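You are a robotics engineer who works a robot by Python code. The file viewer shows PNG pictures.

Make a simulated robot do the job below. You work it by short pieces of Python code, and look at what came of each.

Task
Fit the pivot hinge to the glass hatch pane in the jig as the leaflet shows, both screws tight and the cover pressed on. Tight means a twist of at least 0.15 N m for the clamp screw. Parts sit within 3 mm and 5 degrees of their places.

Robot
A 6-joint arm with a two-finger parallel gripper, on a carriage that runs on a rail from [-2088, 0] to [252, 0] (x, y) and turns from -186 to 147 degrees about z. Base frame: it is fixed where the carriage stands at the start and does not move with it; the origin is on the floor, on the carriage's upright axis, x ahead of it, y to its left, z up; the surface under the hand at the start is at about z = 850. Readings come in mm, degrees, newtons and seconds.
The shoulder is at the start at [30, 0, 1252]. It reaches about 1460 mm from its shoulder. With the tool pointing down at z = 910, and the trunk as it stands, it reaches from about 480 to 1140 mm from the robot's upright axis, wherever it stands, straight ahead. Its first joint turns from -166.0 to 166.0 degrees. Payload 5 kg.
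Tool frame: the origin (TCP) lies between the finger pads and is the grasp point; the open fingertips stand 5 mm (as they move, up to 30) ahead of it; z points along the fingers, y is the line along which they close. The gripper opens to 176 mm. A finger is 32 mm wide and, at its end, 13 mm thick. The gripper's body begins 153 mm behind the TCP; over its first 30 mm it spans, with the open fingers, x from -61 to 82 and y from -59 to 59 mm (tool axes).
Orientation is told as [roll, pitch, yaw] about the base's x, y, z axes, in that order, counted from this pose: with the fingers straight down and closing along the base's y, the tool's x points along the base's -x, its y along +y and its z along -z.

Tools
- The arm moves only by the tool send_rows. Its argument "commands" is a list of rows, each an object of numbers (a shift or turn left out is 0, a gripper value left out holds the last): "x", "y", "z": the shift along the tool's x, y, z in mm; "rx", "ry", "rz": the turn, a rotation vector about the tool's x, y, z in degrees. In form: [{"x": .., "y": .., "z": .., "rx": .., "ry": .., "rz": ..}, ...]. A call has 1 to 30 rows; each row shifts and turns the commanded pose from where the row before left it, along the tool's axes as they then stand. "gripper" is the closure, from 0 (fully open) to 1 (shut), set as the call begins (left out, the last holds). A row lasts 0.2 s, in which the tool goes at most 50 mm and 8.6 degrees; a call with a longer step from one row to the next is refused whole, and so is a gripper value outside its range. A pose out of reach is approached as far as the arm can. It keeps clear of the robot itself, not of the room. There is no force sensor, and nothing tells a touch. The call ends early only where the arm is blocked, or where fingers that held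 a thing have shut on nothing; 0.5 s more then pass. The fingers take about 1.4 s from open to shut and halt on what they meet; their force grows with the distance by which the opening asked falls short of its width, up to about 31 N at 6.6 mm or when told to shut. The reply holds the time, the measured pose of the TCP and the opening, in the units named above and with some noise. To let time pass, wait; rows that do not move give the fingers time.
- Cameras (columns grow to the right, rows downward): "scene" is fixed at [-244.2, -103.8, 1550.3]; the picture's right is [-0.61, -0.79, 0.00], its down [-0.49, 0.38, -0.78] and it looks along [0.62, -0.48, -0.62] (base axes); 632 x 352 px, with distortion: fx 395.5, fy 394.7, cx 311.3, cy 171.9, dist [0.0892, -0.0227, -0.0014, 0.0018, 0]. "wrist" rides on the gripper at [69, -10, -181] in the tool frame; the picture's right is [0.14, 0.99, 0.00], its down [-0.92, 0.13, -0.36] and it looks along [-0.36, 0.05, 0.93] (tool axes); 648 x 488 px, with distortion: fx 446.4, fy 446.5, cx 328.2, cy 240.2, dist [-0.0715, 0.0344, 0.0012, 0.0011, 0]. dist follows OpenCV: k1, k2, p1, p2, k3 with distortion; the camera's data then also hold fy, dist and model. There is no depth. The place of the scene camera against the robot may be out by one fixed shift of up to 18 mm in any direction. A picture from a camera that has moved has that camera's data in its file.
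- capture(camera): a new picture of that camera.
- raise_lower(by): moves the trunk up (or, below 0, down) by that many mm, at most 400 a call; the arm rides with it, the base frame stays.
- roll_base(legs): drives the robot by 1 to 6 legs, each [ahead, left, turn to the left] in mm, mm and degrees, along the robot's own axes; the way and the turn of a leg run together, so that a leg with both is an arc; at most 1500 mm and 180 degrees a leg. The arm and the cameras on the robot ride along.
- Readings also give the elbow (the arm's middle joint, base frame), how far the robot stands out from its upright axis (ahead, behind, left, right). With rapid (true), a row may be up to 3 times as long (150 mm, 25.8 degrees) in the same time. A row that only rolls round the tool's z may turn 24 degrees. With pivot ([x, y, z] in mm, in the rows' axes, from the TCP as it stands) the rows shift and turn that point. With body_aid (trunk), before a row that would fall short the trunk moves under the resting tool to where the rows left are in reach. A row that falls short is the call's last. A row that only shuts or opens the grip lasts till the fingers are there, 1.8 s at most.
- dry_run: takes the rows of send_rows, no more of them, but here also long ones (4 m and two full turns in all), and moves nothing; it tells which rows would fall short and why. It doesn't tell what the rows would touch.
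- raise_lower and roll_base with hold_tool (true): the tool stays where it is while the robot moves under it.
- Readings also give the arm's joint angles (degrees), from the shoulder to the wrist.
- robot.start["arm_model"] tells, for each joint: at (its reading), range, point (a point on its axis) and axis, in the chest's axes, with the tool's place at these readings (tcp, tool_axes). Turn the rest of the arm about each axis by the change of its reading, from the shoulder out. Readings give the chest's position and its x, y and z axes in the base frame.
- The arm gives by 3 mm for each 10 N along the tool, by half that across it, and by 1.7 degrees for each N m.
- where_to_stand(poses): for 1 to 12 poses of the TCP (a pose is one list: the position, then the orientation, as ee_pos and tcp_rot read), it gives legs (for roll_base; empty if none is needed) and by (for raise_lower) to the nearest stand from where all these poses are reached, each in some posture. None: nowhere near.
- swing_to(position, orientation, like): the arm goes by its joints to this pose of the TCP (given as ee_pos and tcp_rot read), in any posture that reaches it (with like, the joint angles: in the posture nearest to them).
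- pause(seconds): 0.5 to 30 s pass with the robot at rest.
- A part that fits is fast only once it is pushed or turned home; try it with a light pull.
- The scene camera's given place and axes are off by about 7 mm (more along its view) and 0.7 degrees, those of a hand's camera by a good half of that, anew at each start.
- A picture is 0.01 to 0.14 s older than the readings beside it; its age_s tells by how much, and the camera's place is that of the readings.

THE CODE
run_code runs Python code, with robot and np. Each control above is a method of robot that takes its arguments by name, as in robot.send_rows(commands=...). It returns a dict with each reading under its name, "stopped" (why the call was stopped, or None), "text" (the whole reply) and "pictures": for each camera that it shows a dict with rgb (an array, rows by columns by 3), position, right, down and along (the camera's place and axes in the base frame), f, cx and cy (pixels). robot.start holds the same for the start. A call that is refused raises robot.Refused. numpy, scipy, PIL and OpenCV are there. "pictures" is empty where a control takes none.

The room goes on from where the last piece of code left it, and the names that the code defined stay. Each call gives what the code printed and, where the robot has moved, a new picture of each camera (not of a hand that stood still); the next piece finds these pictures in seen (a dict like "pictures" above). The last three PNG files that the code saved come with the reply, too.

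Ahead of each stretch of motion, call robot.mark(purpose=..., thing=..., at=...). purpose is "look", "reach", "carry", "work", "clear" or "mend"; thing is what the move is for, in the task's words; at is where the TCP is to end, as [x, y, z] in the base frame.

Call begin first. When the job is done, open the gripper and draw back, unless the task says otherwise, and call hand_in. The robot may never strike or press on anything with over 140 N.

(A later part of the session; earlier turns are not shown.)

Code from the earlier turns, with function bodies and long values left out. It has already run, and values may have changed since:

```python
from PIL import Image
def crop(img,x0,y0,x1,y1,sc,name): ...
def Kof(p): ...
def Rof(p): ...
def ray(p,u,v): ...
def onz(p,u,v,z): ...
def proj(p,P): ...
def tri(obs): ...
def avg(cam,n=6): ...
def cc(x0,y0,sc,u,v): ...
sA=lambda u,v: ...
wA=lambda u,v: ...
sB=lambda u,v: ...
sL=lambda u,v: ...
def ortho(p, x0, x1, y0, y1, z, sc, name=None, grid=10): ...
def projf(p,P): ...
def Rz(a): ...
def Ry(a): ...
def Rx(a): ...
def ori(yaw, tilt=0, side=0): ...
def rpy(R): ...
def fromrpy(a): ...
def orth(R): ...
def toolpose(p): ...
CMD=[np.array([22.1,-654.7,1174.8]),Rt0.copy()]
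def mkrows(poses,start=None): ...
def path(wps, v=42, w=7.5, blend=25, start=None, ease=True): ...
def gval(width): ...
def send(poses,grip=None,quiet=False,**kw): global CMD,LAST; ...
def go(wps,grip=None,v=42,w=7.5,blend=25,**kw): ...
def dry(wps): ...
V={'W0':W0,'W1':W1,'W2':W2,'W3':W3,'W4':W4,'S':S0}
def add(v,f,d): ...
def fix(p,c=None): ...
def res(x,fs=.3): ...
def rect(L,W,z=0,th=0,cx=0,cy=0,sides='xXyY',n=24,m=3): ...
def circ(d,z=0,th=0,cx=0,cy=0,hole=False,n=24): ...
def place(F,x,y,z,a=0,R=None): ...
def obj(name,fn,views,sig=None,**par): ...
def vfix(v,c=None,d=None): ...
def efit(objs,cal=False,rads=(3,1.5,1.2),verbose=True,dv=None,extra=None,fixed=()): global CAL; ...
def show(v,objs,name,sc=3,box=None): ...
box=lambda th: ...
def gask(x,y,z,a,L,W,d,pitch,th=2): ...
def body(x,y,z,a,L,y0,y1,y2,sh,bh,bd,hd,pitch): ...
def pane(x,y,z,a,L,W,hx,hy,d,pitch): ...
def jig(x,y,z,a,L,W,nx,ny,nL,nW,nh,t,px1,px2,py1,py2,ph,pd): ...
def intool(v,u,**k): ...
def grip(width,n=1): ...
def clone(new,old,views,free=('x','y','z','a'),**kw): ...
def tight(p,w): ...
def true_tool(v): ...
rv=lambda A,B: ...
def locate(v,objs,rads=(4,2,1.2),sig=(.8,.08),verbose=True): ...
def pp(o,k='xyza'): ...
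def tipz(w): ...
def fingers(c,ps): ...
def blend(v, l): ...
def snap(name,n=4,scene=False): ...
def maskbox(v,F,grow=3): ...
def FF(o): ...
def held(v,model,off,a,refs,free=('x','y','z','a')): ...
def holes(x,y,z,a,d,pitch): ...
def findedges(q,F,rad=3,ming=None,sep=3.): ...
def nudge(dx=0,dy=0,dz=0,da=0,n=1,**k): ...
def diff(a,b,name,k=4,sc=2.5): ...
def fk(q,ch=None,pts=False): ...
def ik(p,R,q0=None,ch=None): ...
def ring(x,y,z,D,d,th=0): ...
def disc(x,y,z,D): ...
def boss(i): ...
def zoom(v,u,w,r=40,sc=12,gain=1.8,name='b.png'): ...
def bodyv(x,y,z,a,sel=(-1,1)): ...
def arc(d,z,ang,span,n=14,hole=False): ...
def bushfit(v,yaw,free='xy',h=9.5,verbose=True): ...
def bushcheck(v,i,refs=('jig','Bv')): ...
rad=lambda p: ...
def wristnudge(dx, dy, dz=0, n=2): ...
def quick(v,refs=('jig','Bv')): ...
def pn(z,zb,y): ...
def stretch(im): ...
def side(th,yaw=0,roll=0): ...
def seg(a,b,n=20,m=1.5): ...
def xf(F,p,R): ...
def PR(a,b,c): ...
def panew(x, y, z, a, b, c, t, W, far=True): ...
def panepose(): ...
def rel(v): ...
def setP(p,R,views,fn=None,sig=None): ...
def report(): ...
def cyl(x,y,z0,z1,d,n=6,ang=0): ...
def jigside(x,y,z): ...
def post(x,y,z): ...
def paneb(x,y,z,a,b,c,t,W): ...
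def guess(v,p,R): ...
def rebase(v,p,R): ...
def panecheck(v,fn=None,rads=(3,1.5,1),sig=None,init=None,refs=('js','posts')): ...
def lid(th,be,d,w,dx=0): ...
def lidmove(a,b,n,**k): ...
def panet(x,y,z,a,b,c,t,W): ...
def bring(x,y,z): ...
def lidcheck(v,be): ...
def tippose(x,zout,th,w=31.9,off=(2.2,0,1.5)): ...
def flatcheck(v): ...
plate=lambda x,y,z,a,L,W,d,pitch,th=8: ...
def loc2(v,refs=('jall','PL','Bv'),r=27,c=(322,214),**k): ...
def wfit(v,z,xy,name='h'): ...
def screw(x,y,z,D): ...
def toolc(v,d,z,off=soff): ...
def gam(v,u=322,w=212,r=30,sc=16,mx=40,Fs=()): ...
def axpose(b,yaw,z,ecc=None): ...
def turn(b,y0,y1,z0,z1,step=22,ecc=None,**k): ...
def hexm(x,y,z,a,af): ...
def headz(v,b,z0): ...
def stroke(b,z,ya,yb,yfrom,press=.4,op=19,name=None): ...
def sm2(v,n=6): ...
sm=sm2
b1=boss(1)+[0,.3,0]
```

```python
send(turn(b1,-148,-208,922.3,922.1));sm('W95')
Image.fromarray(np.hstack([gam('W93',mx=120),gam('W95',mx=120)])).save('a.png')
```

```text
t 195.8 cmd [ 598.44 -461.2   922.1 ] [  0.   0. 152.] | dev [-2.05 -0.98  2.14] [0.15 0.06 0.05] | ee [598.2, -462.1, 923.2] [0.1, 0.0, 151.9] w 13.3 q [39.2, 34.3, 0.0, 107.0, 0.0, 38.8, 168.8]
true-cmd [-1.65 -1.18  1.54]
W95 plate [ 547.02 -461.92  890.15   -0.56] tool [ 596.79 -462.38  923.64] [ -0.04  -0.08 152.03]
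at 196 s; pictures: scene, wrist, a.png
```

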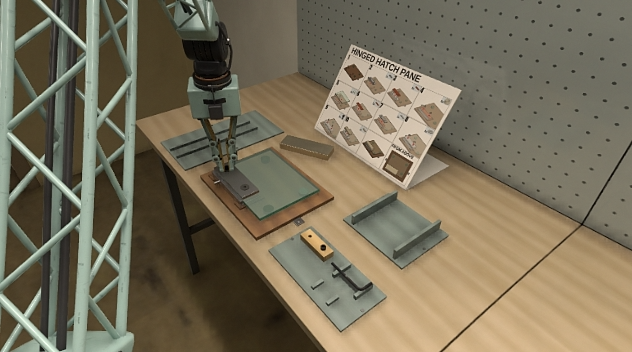

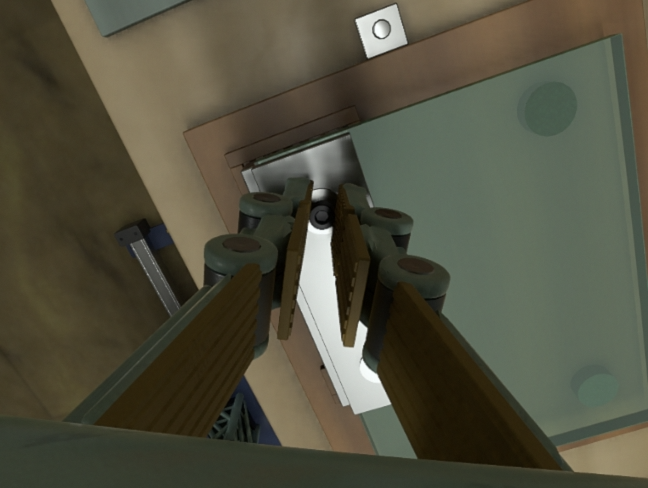

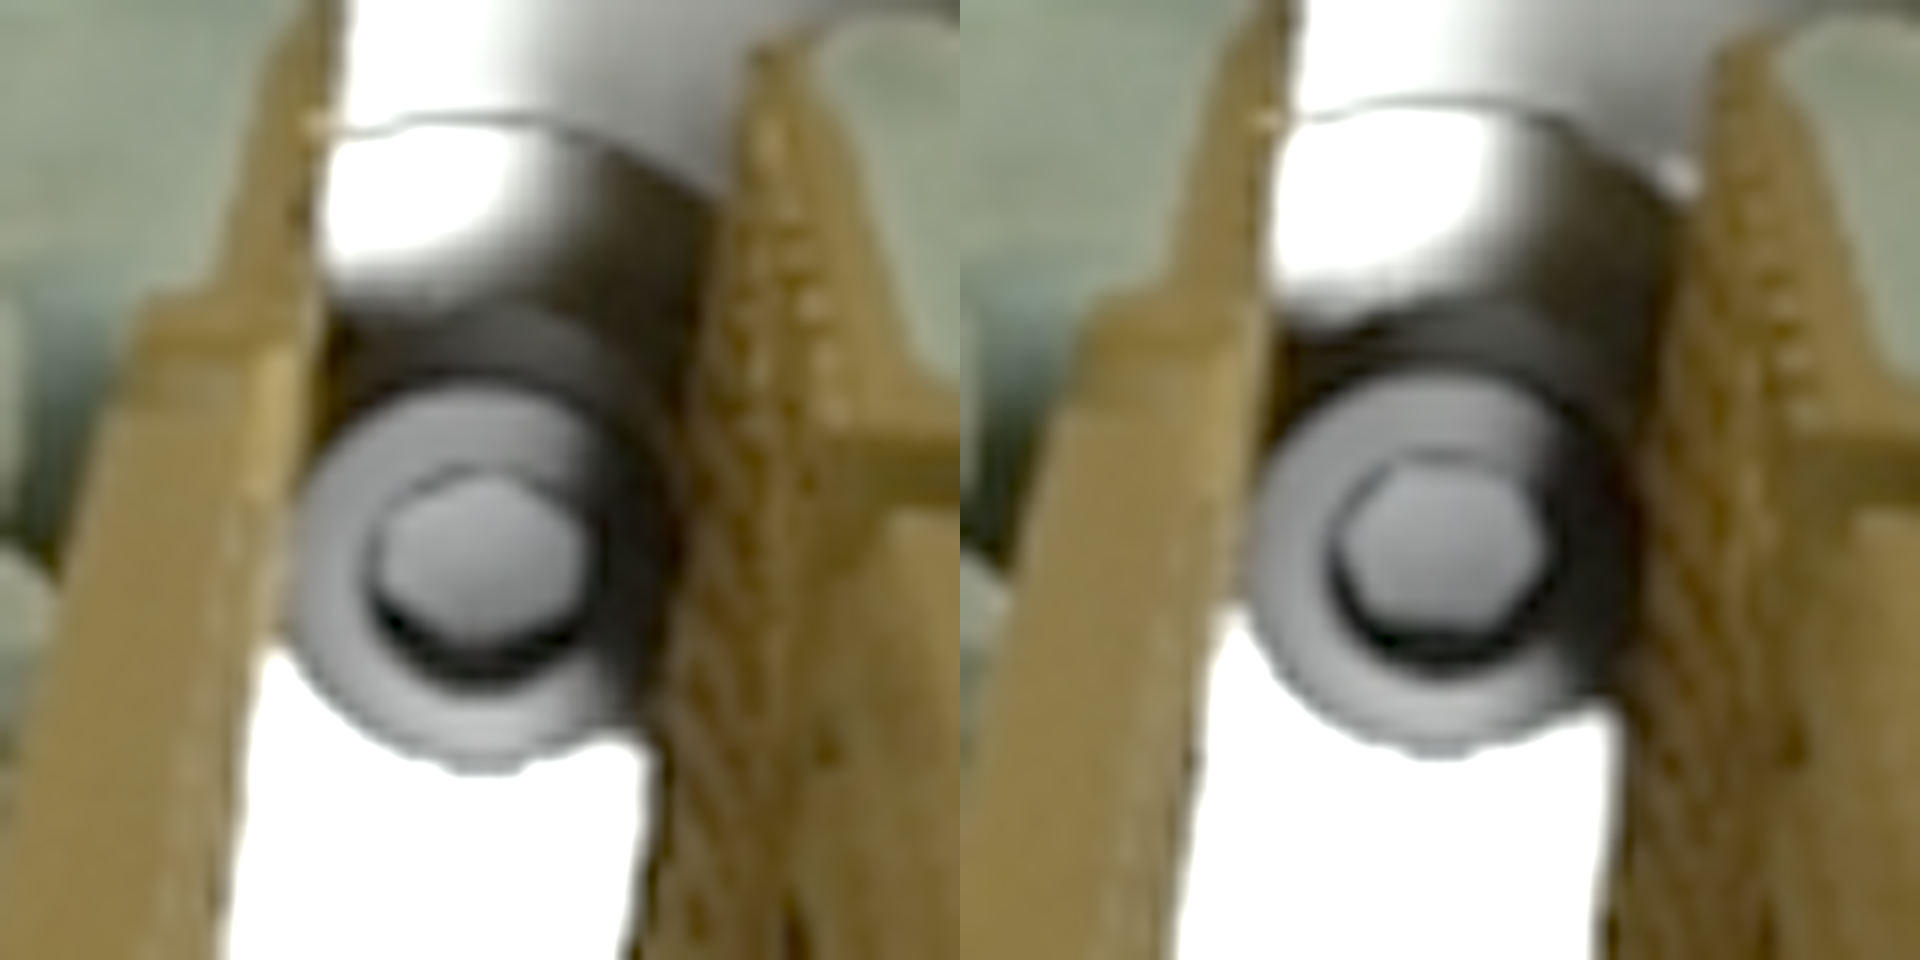

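```python
send([(CMD[0].copy(),CMD[1].copy())],grip=gval(18),quiet=True);sm('W96o')
send(turn(b1,-208,-28,CMD[0][2],922.3,23.5),quiet=True)
r=grip(4);sm('W96g')
send(turn(b1,-28,-208,922.3,921.9,18));sm('W96')
Image.fromarray(np.hstack([gam('W96o',mx=120),gam('W96',mx=120)])).save('a.png');Image.fromarray(gam('W96g',mx=120)).save('b.png')
```

```text
true-cmd [-2.02 -1.09  1.27]
W96o plate [ 546.66 -461.9   890.15   -0.48] tool [ 596.42 -462.28  923.37] [ -0.02  -0.11 152.02]
t 199.8 cmd [ 596.56 -460.88  922.3 ] [  0.   0. -28.] | dev [ 0.04 -2.14  0.14] [ 0.12 -0.16  0.25] | ee [596.4, -461.7, 923.8] [0.2, -0.1, -27.7] w 13.0 q [39.3, 34.2, 0.0, 107.3, 0.4, 38.4, -11.9]
true-cmd [-0.08 -1.39  0.59]
W96g plate [ 547.38 -461.61  890.15   -0.52] tool [ 596.48 -462.27  922.89] [  0.19  -0.08 -27.75]
t 202.4 cmd [ 598.44 -461.2   921.9 ] [  0.   0. 152.] | dev [-2.05 -2.12 -0.23] [-0.03 -0.02 -0.08] | ee [597.6, -462.8, 922.3] [-0.2, 0.0, 151.9] w 13.0 q [39.2, 34.3, 0.0, 107.1, 0.1, 38.4, 168.8]
true-cmd [-1.91 -1.63  0.45]
W96 plate [ 546.58 -461.99  890.15   -0.45] tool [ 596.53 -462.83  922.35] [ -0.04   0.01 151.89]
at 202 s; pictures: scene, wrist, a.png, b.png
```

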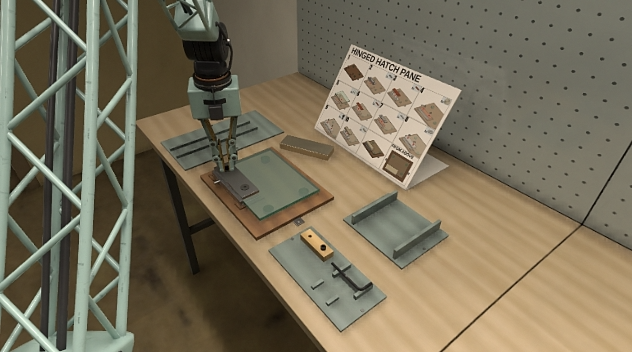

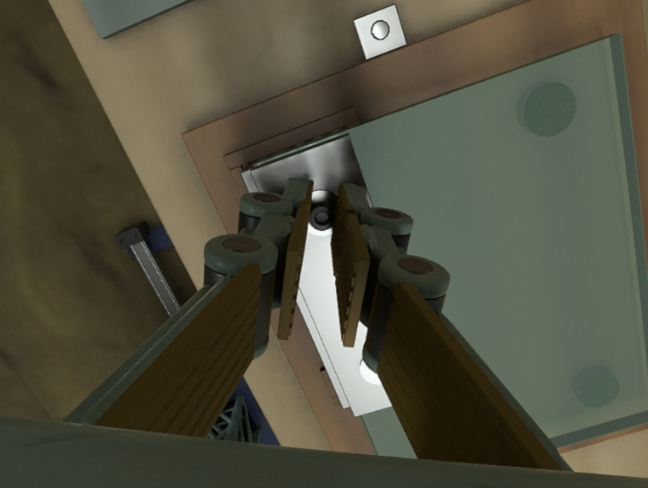

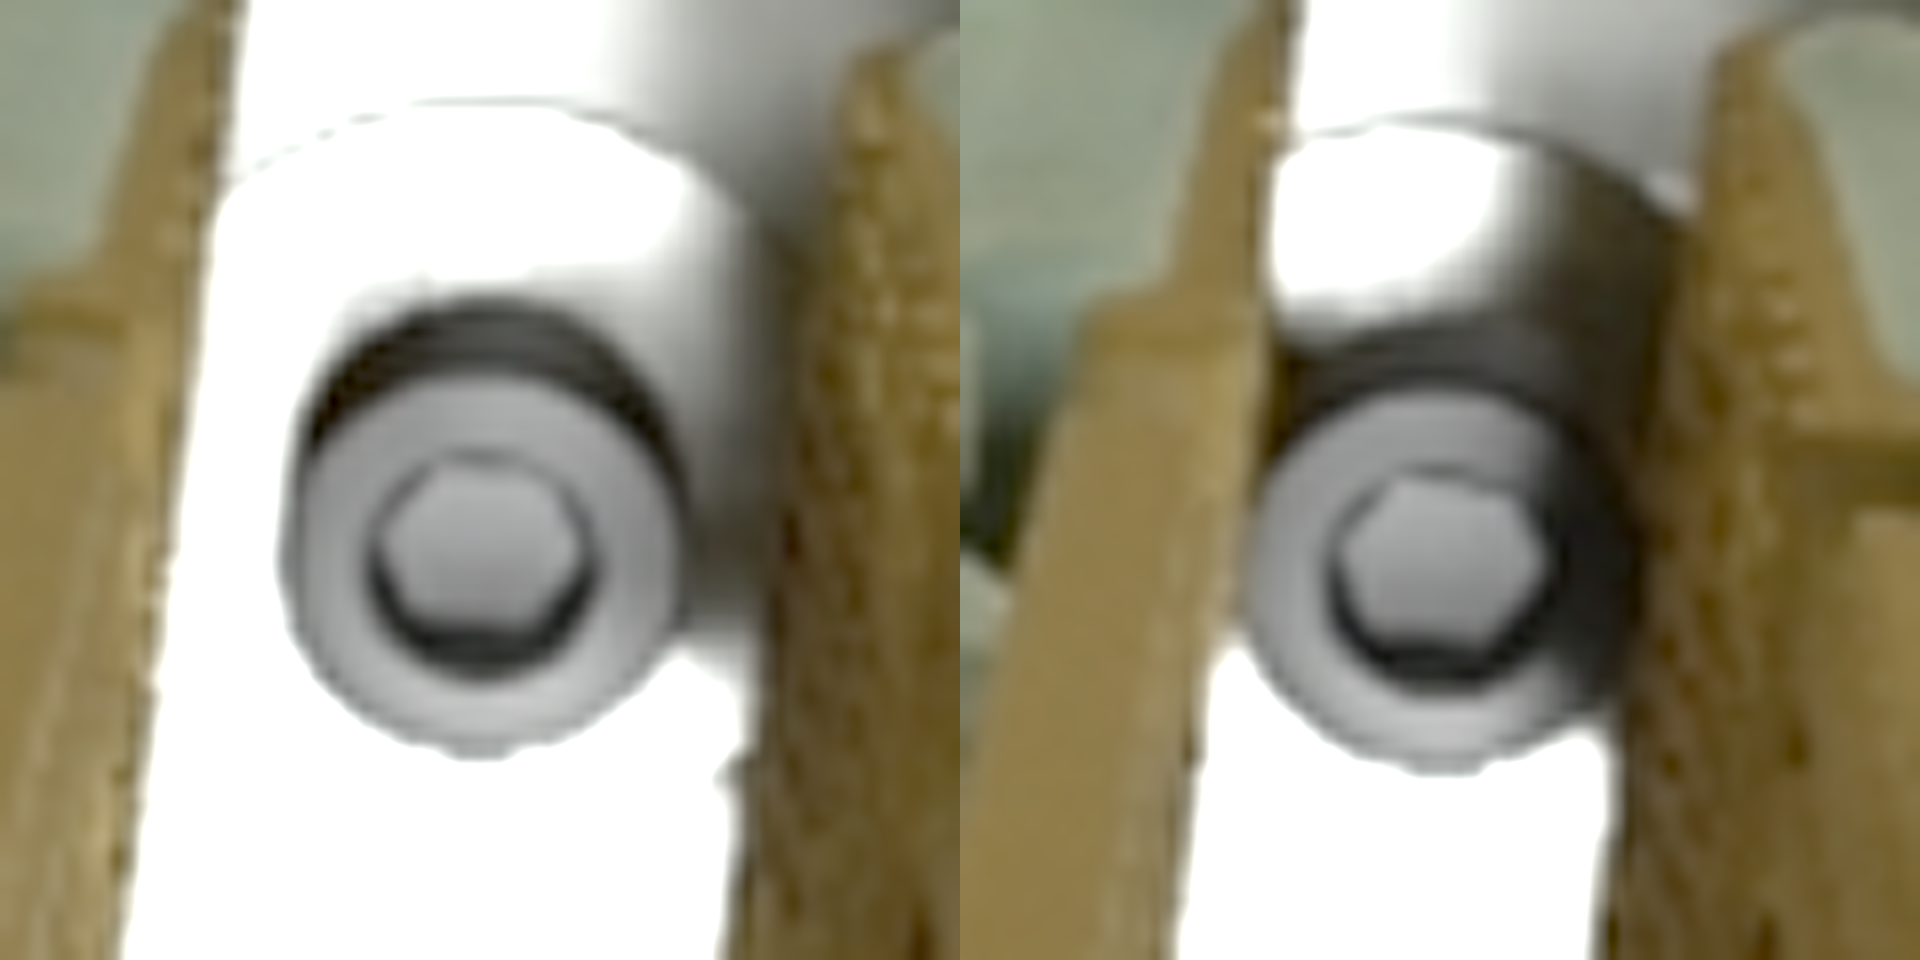

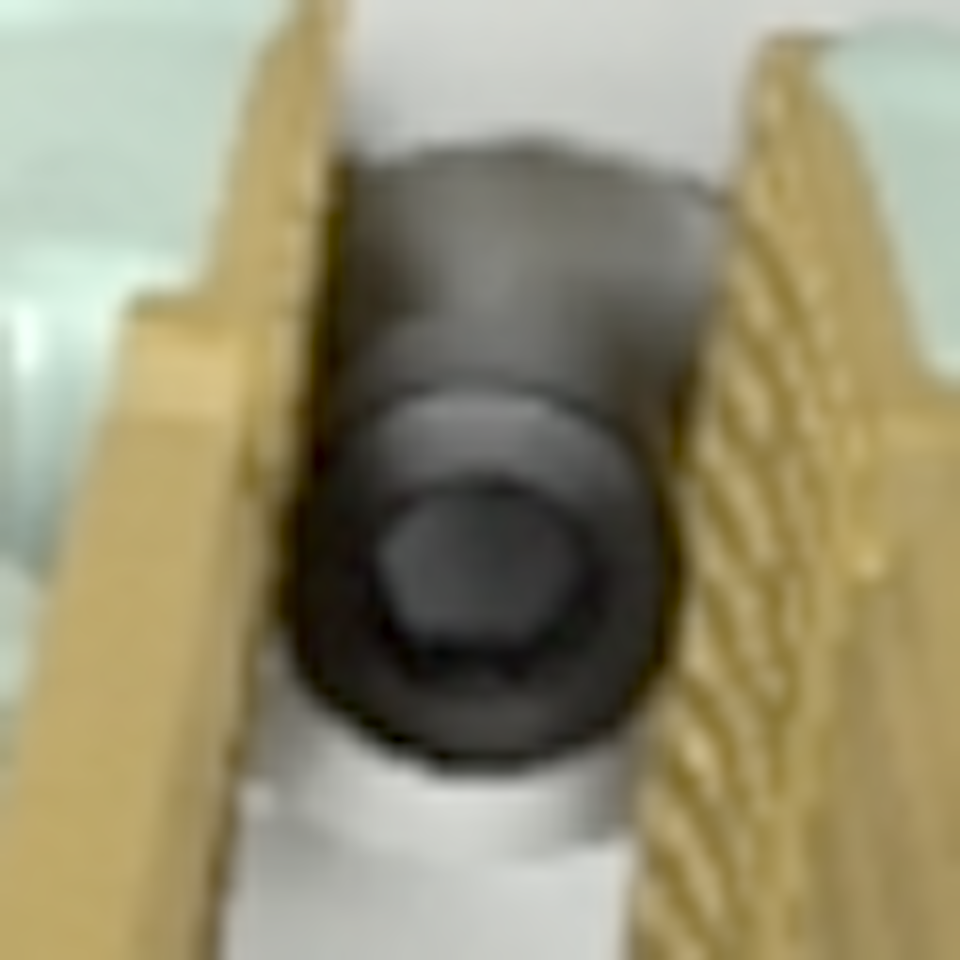

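```python
from scipy.ndimage import map_coordinates
def hexang(v,zf=27.5):
    # angle of the socket floor's hexagon in the tool frame (mod 60), from polar harmonics
    q=vfix(v);p,R=true_tool(v);g=V[v]['rgbf'].mean(2)
    def samp(P): uv=projf(q,P@R.T+p);return map_coordinates(g,[uv[:,1],uv[:,0]],order=3)
    best=[]
    def sc(x):
        cx,cy,a,af=x;F=hexm(cx,cy,zf,a,af);n=F[:,3:6]
        return -np.mean(np.log(samp(F[:,:3]+n*.35)+4)-np.log(samp(F[:,:3]-n*.35)+4))
    from scipy.optimize import minimize
    for a in range(0,60,15):
        s=minimize(sc,[-.3,0,a,5.9],method='Nelder-Mead',options=dict(initial_simplex=np.array([-.3,0,a,5.9])+np.vstack([np.zeros(4),np.diag([.3,.3,6,.3])]),xatol=.01,fatol=1e-4));best.append((s.fun,s.x))
    f,x=min(best,key=lambda t:t[0]);print(v,'score',round(-f,2),'centre',x[:2],'angle',round(x[2]%60,1),'af',round(x[3],2));return x[2]%60
for v in ['W82','W88','W89','W90','W91o','W91','W92','W93o','W93','W94o','W95','W96o','W96g','W96']: hexang(v)
diff('W95','W96','a.png')
```

```text
W82 score 0.85 centre [-1.2  0.1] angle 2.7 af 5.43
W88 score 1.03 centre [-1.15  0.18] angle 2.1 af 5.66
W89 score 1.04 centre [-1.15  0.18] angle 2.6 af 5.67
W90 score 0.99 centre [-1.06  0.13] angle 28.9 af 5.59
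W91o score 0.78 centre [-0.99  0.12] angle 29.7 af 5.43
W91 score 0.92 centre [-1.13  0.18] angle 28.7 af 5.58
W92 score 0.9 centre [-1.07  0.13] angle 28.4 af 5.48
W93o score 0.71 centre [-0.86 -0.08] angle 30.3 af 5.35
W93 score 0.82 centre [-1.48  0.27] angle 29.2 af 5.54
W94o score 0.67 centre [-1.53  0.14] angle 30.0 af 5.4
W95 score 0.93 centre [-1.05  0.16] angle 1.2 af 5.63
W96o score 0.77 centre [-1.13  0.07] angle 0.1 af 5.48
W96g score 0.37 centre [-0.65 -0.06] angle 54.7 af 6.66
W96 score 0.85 centre [-1.55  0.19] angle 1.7 af 5.61
at 202 s; pictures: a.png
```

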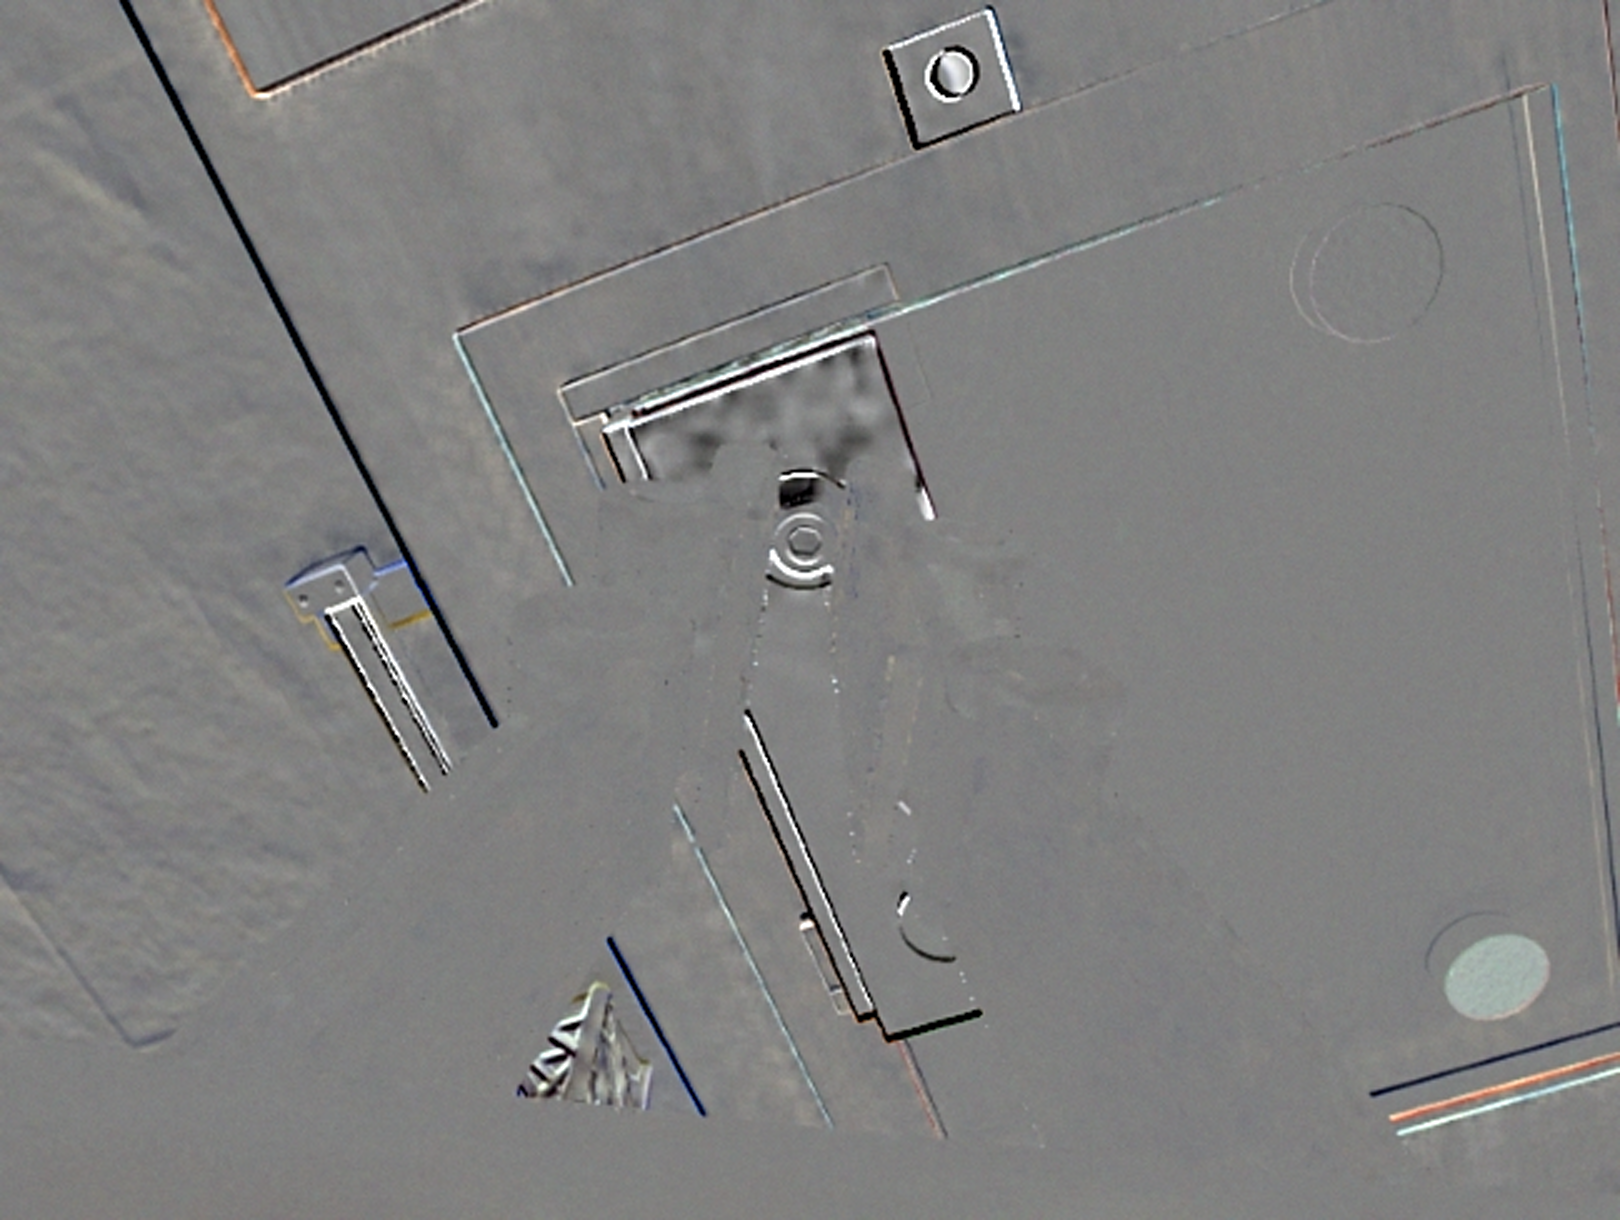

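```python
send([(CMD[0].copy(),CMD[1].copy())],grip=gval(18),quiet=True);sm('W97o');hexang('W97o')
send(turn(b1,-208,-8,CMD[0][2]+.4,922.5,23.5),quiet=True)
r=grip(4);sm('W97g');hexang('W97g')
send(turn(b1,-8,-208,922.5,922.0,18));sm('W97');hexang('W97')
Image.fromarray(np.hstack([gam('W97o',mx=120),gam('W97',mx=120)])).save('a.png');Image.fromarray(gam('W97g',mx=120)).save('b.png')
```

```text
true-cmd [-1.27 -1.87  2.08]
W97o plate [ 547.11 -461.18  890.15   -0.48] tool [ 597.17 -463.07  923.98] [ -0.08   0.07 151.93]
W97o score 0.71 centre [-1.26  0.03] angle 3.8 af 5.44
t 206.7 cmd [ 596.57 -461.21  922.5 ] [ 0.  0. -8.] | dev [ 0.82 -1.63  2.33] [ 0.24 -0.18 -0.11] | ee [596.7, -463.0, 924.4] [0.3, -0.2, -8.0] w 11.6 q [39.4, 34.2, 0.0, 107.1, 0.4, 38.7, -31.7]
true-cmd [ 0.49 -1.39  1.78]
W97g plate [ 547.39 -461.76  890.15   -0.64] tool [ 597.05 -462.6   924.28] [ 0.28 -0.17 -8.06]
W97g score 0.5 centre [-0.44  0.59] angle 23.8 af 4.45
t 209.7 cmd [ 598.44 -461.2   922.  ] [  0.   0. 152.] | dev [-2.   -2.61  1.66] [-0.    0.22  0.17] | ee [598.5, -463.0, 923.7] [0.0, -0.2, 152.2] w 12.8 q [39.2, 34.3, 0.0, 106.8, -0.1, 38.9, 168.7]
true-cmd [-0.53 -2.13  1.87]
W97 plate [ 547.02 -462.11  890.15   -0.46] tool [ 597.91 -463.33  923.87] [  0.06  -0.16 152.26]
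W97 score 0.85 centre [-0.29 -0.52] angle 16.6 af 8.13
at 210 s; pictures: scene, wrist, a.png, b.png
```

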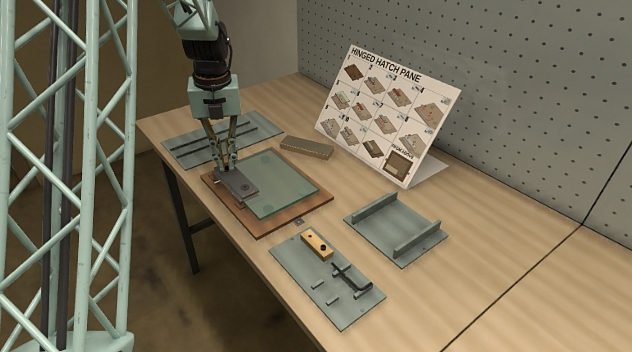

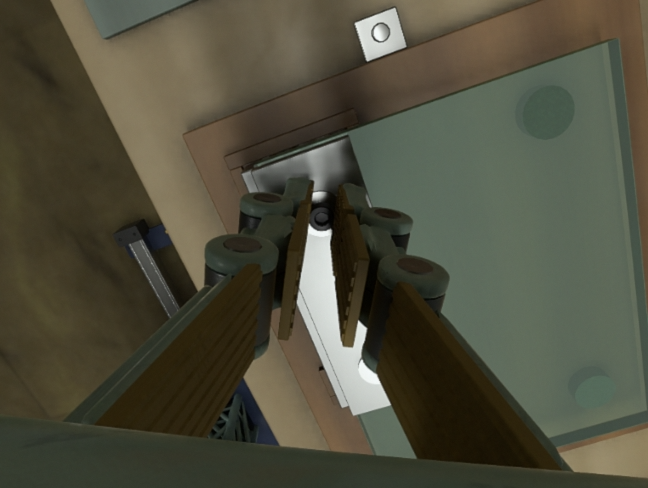

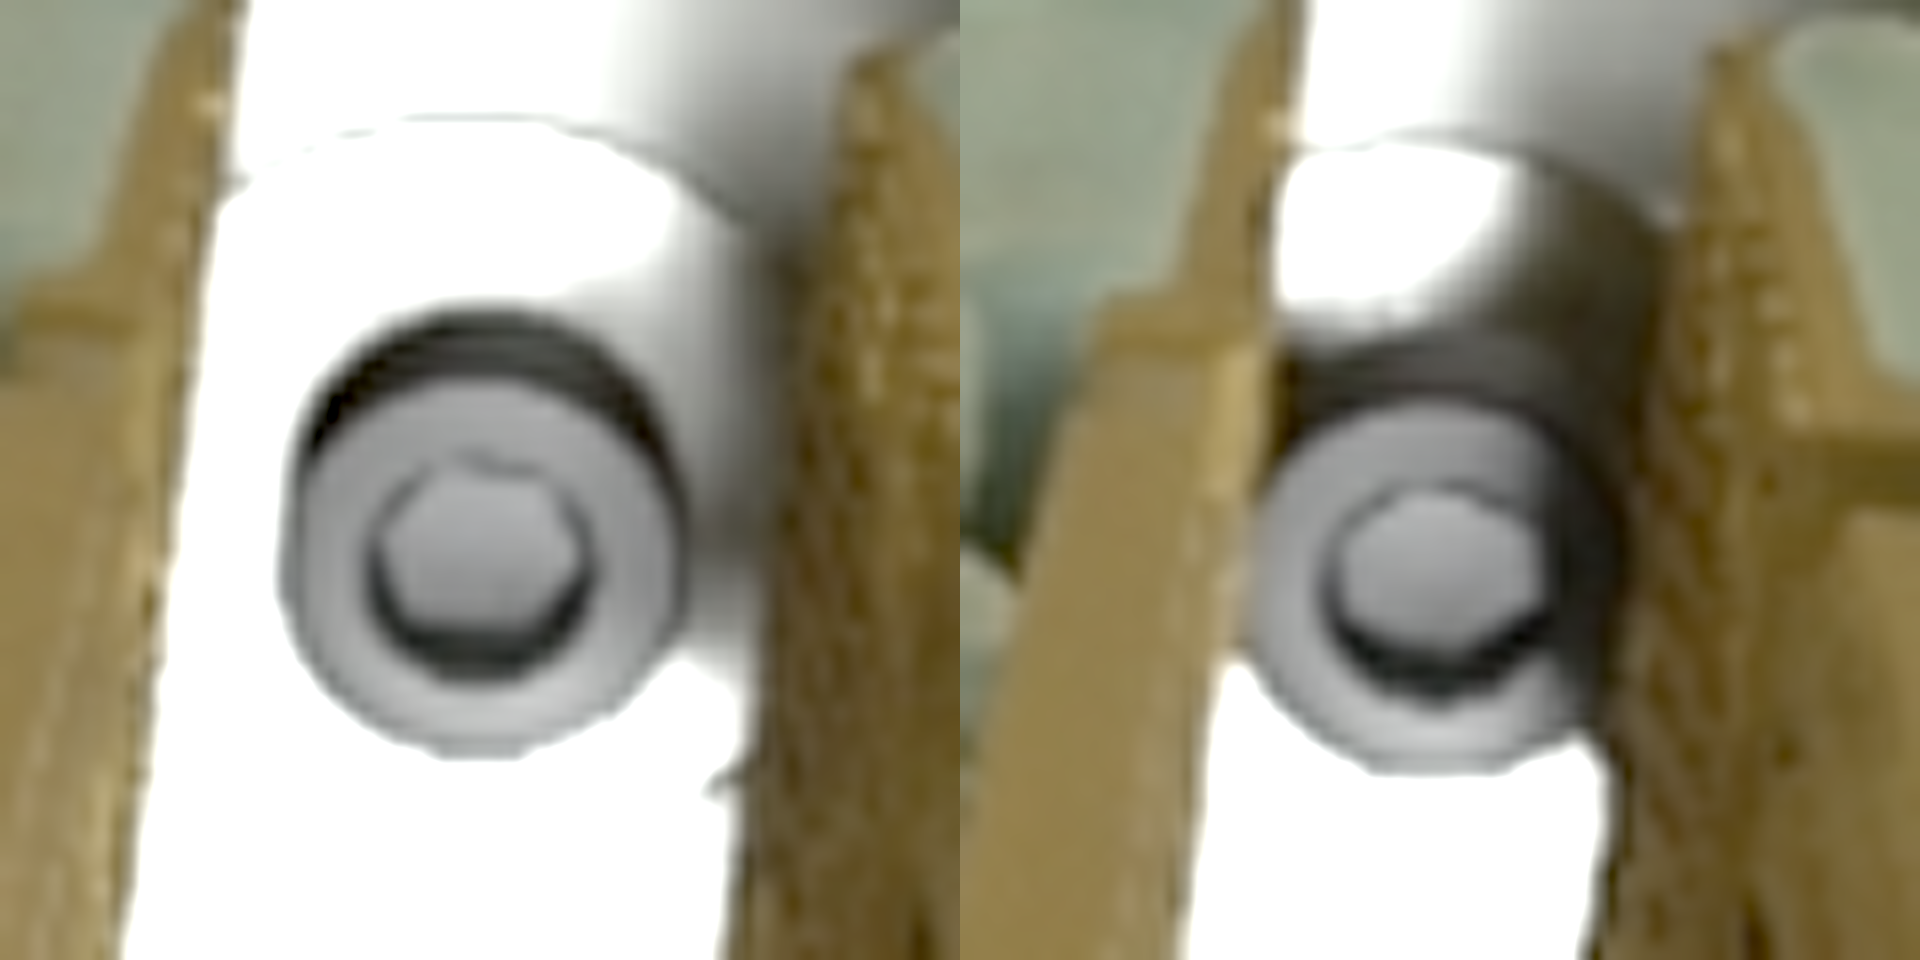

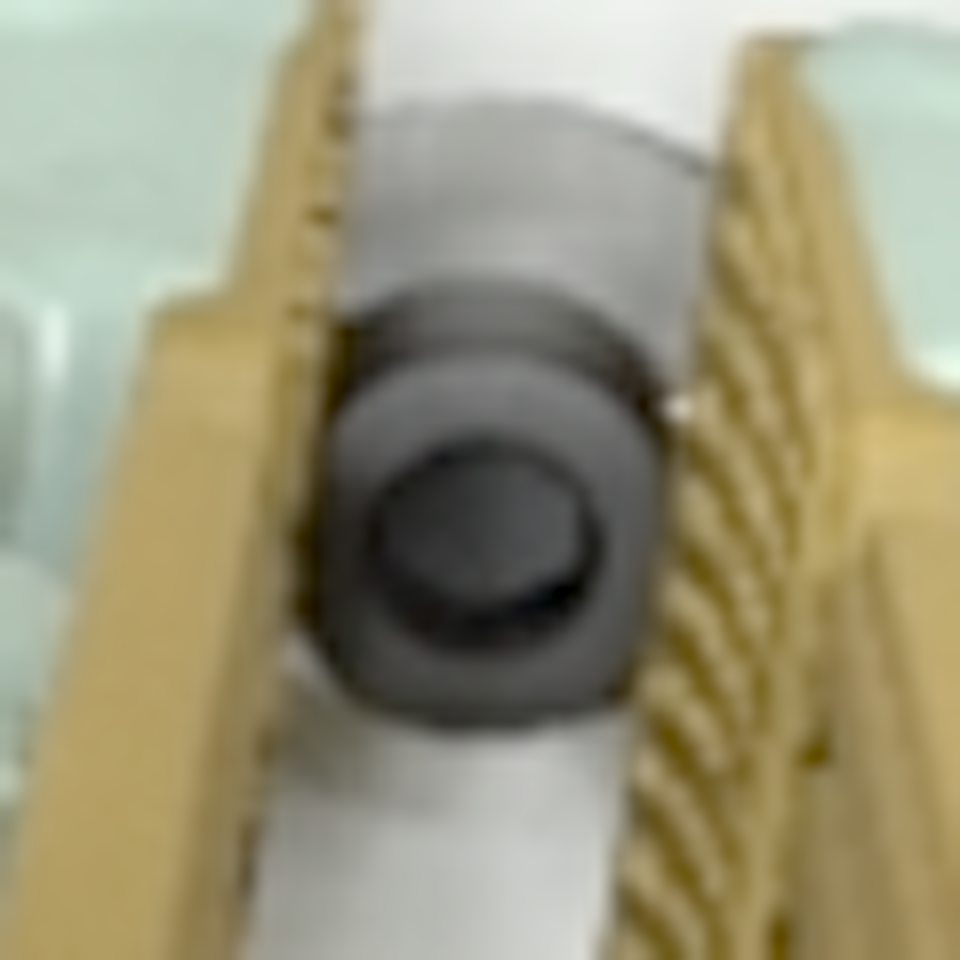

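```python
def hexang(v,zf=27.5,af=5.55,quiet=False):
    from scipy.optimize import minimize
    q=vfix(v);p,R=true_tool(v);g=V[v]['rgbf'].mean(2)
    from scipy.ndimage import spline_filter
    gs=spline_filter(g[180:250,290:355],3)
    def samp(P): uv=projf(q,P@R.T+p);return map_coordinates(gs,[uv[:,1]-180,uv[:,0]-290],order=3,prefilter=False)
    def sc(x):
        cx,cy,a=x;F=hexm(cx,cy,zf,a,af);n=F[:,3:6]
        return -np.mean(np.log(np.maximum(samp(F[:,:3]+n*.35),0)+4)-np.log(np.maximum(samp(F[:,:3]-n*.35),0)+4))
    best=[]
    for cx in(-2,-1,0):
      for a in range(0,60,20):
        s=minimize(sc,[cx,0,a],method='Nelder-Mead',options=dict(initial_simplex=np.array([cx,0,a])+np.vstack([np.zeros(3),np.diag([.3,.3,6])]),xatol=.01,fatol=1e-4));best.append((s.fun,s.x))
    f,x=min(best,key=lambda t:t[0]);print(v,'score',round(-f,2),'centre',x[:2],'angle',round(x[2]%60,1));return x[2]%60
for v in ['W96','W97o','W97g','W97']: hexang(v)
send([(CMD[0].copy(),CMD[1].copy())],grip=gval(18));sm('W98o');hexang('W98o')
Image.fromarray(np.hstack([gam('W97',mx=120),gam('W98o',mx=120)])).save('a.png');diff('W97','W98o','b.png')
```

```text
W96 score 0.85 centre [-1.55  0.19] angle 1.6
W97o score 0.7 centre [-1.25  0.03] angle 3.8
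W97g score 0.21 centre [-0.76  0.12] angle 5.0
W97 score 0.75 centre [-1.88  0.14] angle 10.0
t 210.6 cmd [ 598.44 -461.2   922.  ] [  0.   0. 152.] | dev [-0.03 -2.74  2.17] [-0.09  0.09  0.05] | ee [598.5, -462.9, 923.7] [0.1, -0.1, 152.1] w 17.6 q [39.2, 34.3, 0.0, 106.9, -0.1, 38.7, 168.8]
true-cmd [-0.37 -2.07  2.19]
W98o plate [ 547.2  -461.13  890.15   -0.39] tool [ 598.06 -463.26  924.19] [  0.11  -0.02 152.11]
W98o score 0.59 centre [-1.9   0.02] angle 10.9
at 211 s; pictures: scene, wrist, a.png, b.png
```

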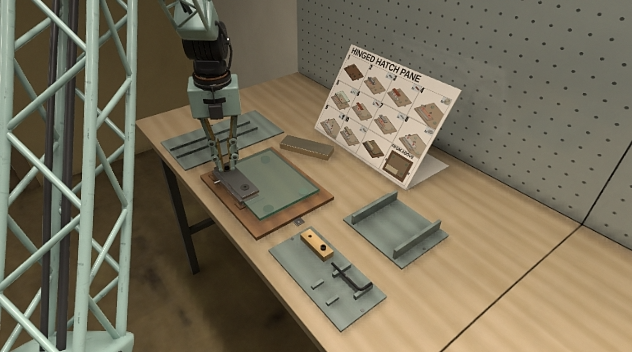

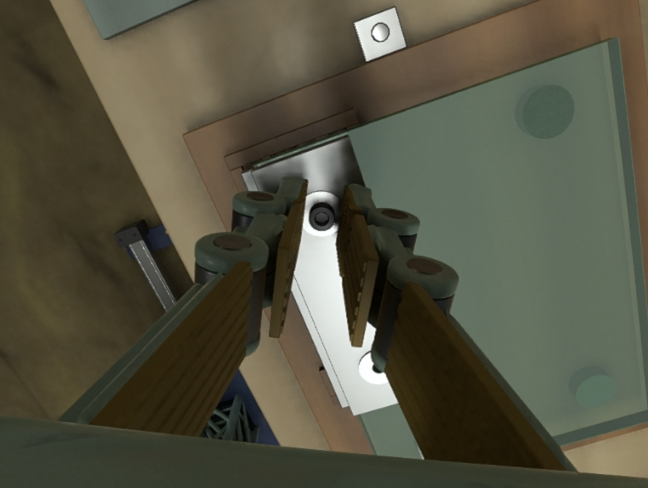

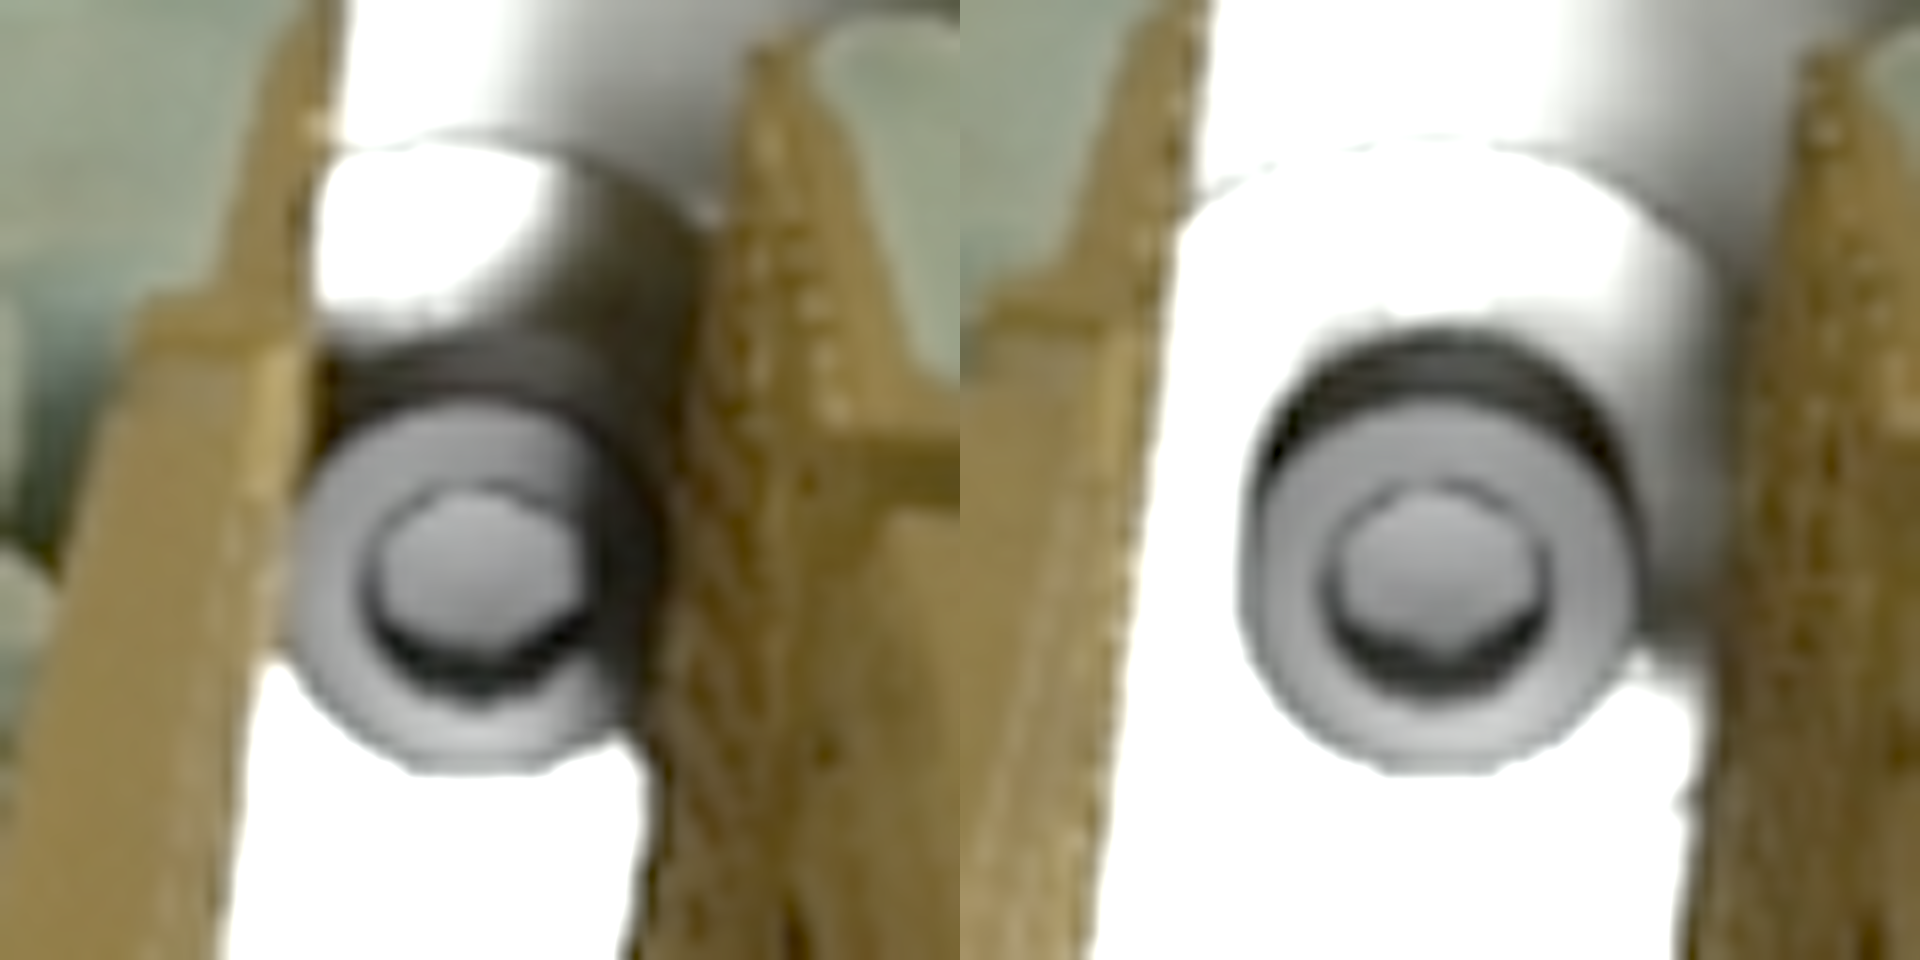

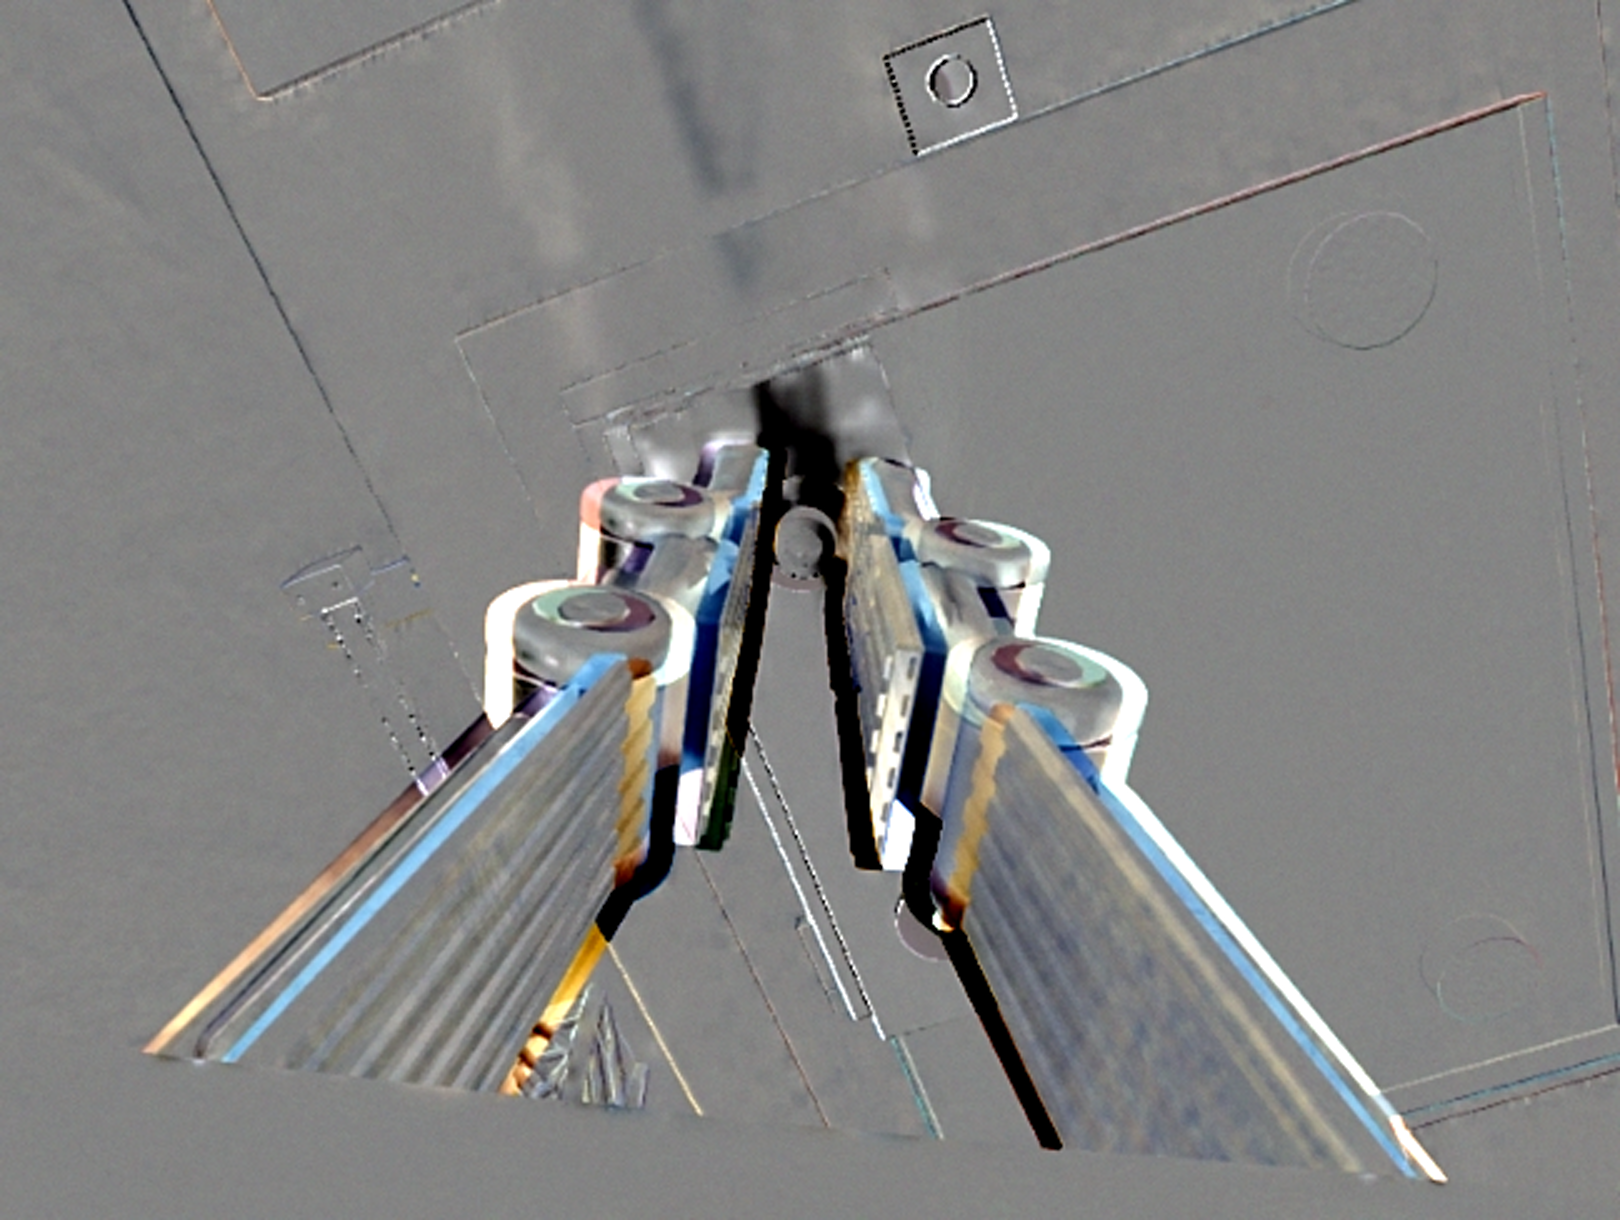

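```python
b1=boss(1)+[-.2,.6,0]
send(turn(b1,-208,-180,CMD[0][2],921.0,20),quiet=True);sm('W99p');hexang('W99p')
r=grip(0);sm('W99g');hexang('W99g')
ys=-180-np.cumsum([2,4,5,5,4,3,2,1.2,.8,.6,.4])
send([axpose(b1,y,921.0) for y in ys]);sm('W99');hexang('W99')
Image.fromarray(np.hstack([gam('W99g',mx=120),gam('W99',mx=120)])).save('a.png')
```

```text
true-cmd [-1.04 -2.07  1.84]
W99p plate [ 547.54 -461.84  890.15   -0.41] tool [ 597.16 -462.51  922.84] [   0.12    0.02 -179.76]
W99p score 0.53 centre [-0.96  0.22] angle 46.4
t 212.0 cmd [ 598.2  -460.44  921.  ] [   0.    0. -180.] | dev [-0.63 -3.67  2.06] [-0.18  0.1  -0.05] | ee [599.1, -461.9, 923.1] [0.1, -0.1, 180.0] w 12.2 q [39.1, 34.3, 0.0, 107.1, -0.1, 38.5, 141.1]
true-cmd [ 0.19 -2.13  1.63]
W99g plate [ 548.08 -461.67  890.15   -0.33] tool [ 598.39 -462.57  922.63] [  0.15  -0.08 179.93]
W99g score 0.62 centre [-1.68  0.12] angle 41.4
t 214.6 cmd [ 598.24 -460.9   921.  ] [  0.   0. 152.] | dev [-2.16 -1.65  3.09] [-0.18  0.22  0.32] | ee [596.8, -462.6, 923.4] [0.2, 0.0, 152.3] w 11.9 q [39.1, 34.3, 0.0, 107.0, -0.3, 38.6, 168.7]
true-cmd [-0.85 -2.01  2.55]
W99 plate [ 547.17 -462.05  890.15   -0.52] tool [ 597.38 -462.91  923.55] [  0.23  -0.04 152.43]
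W99 score 0.8 centre [-1.22  0.2 ] angle 26.4
at 215 s; pictures: scene, wrist, a.png
```

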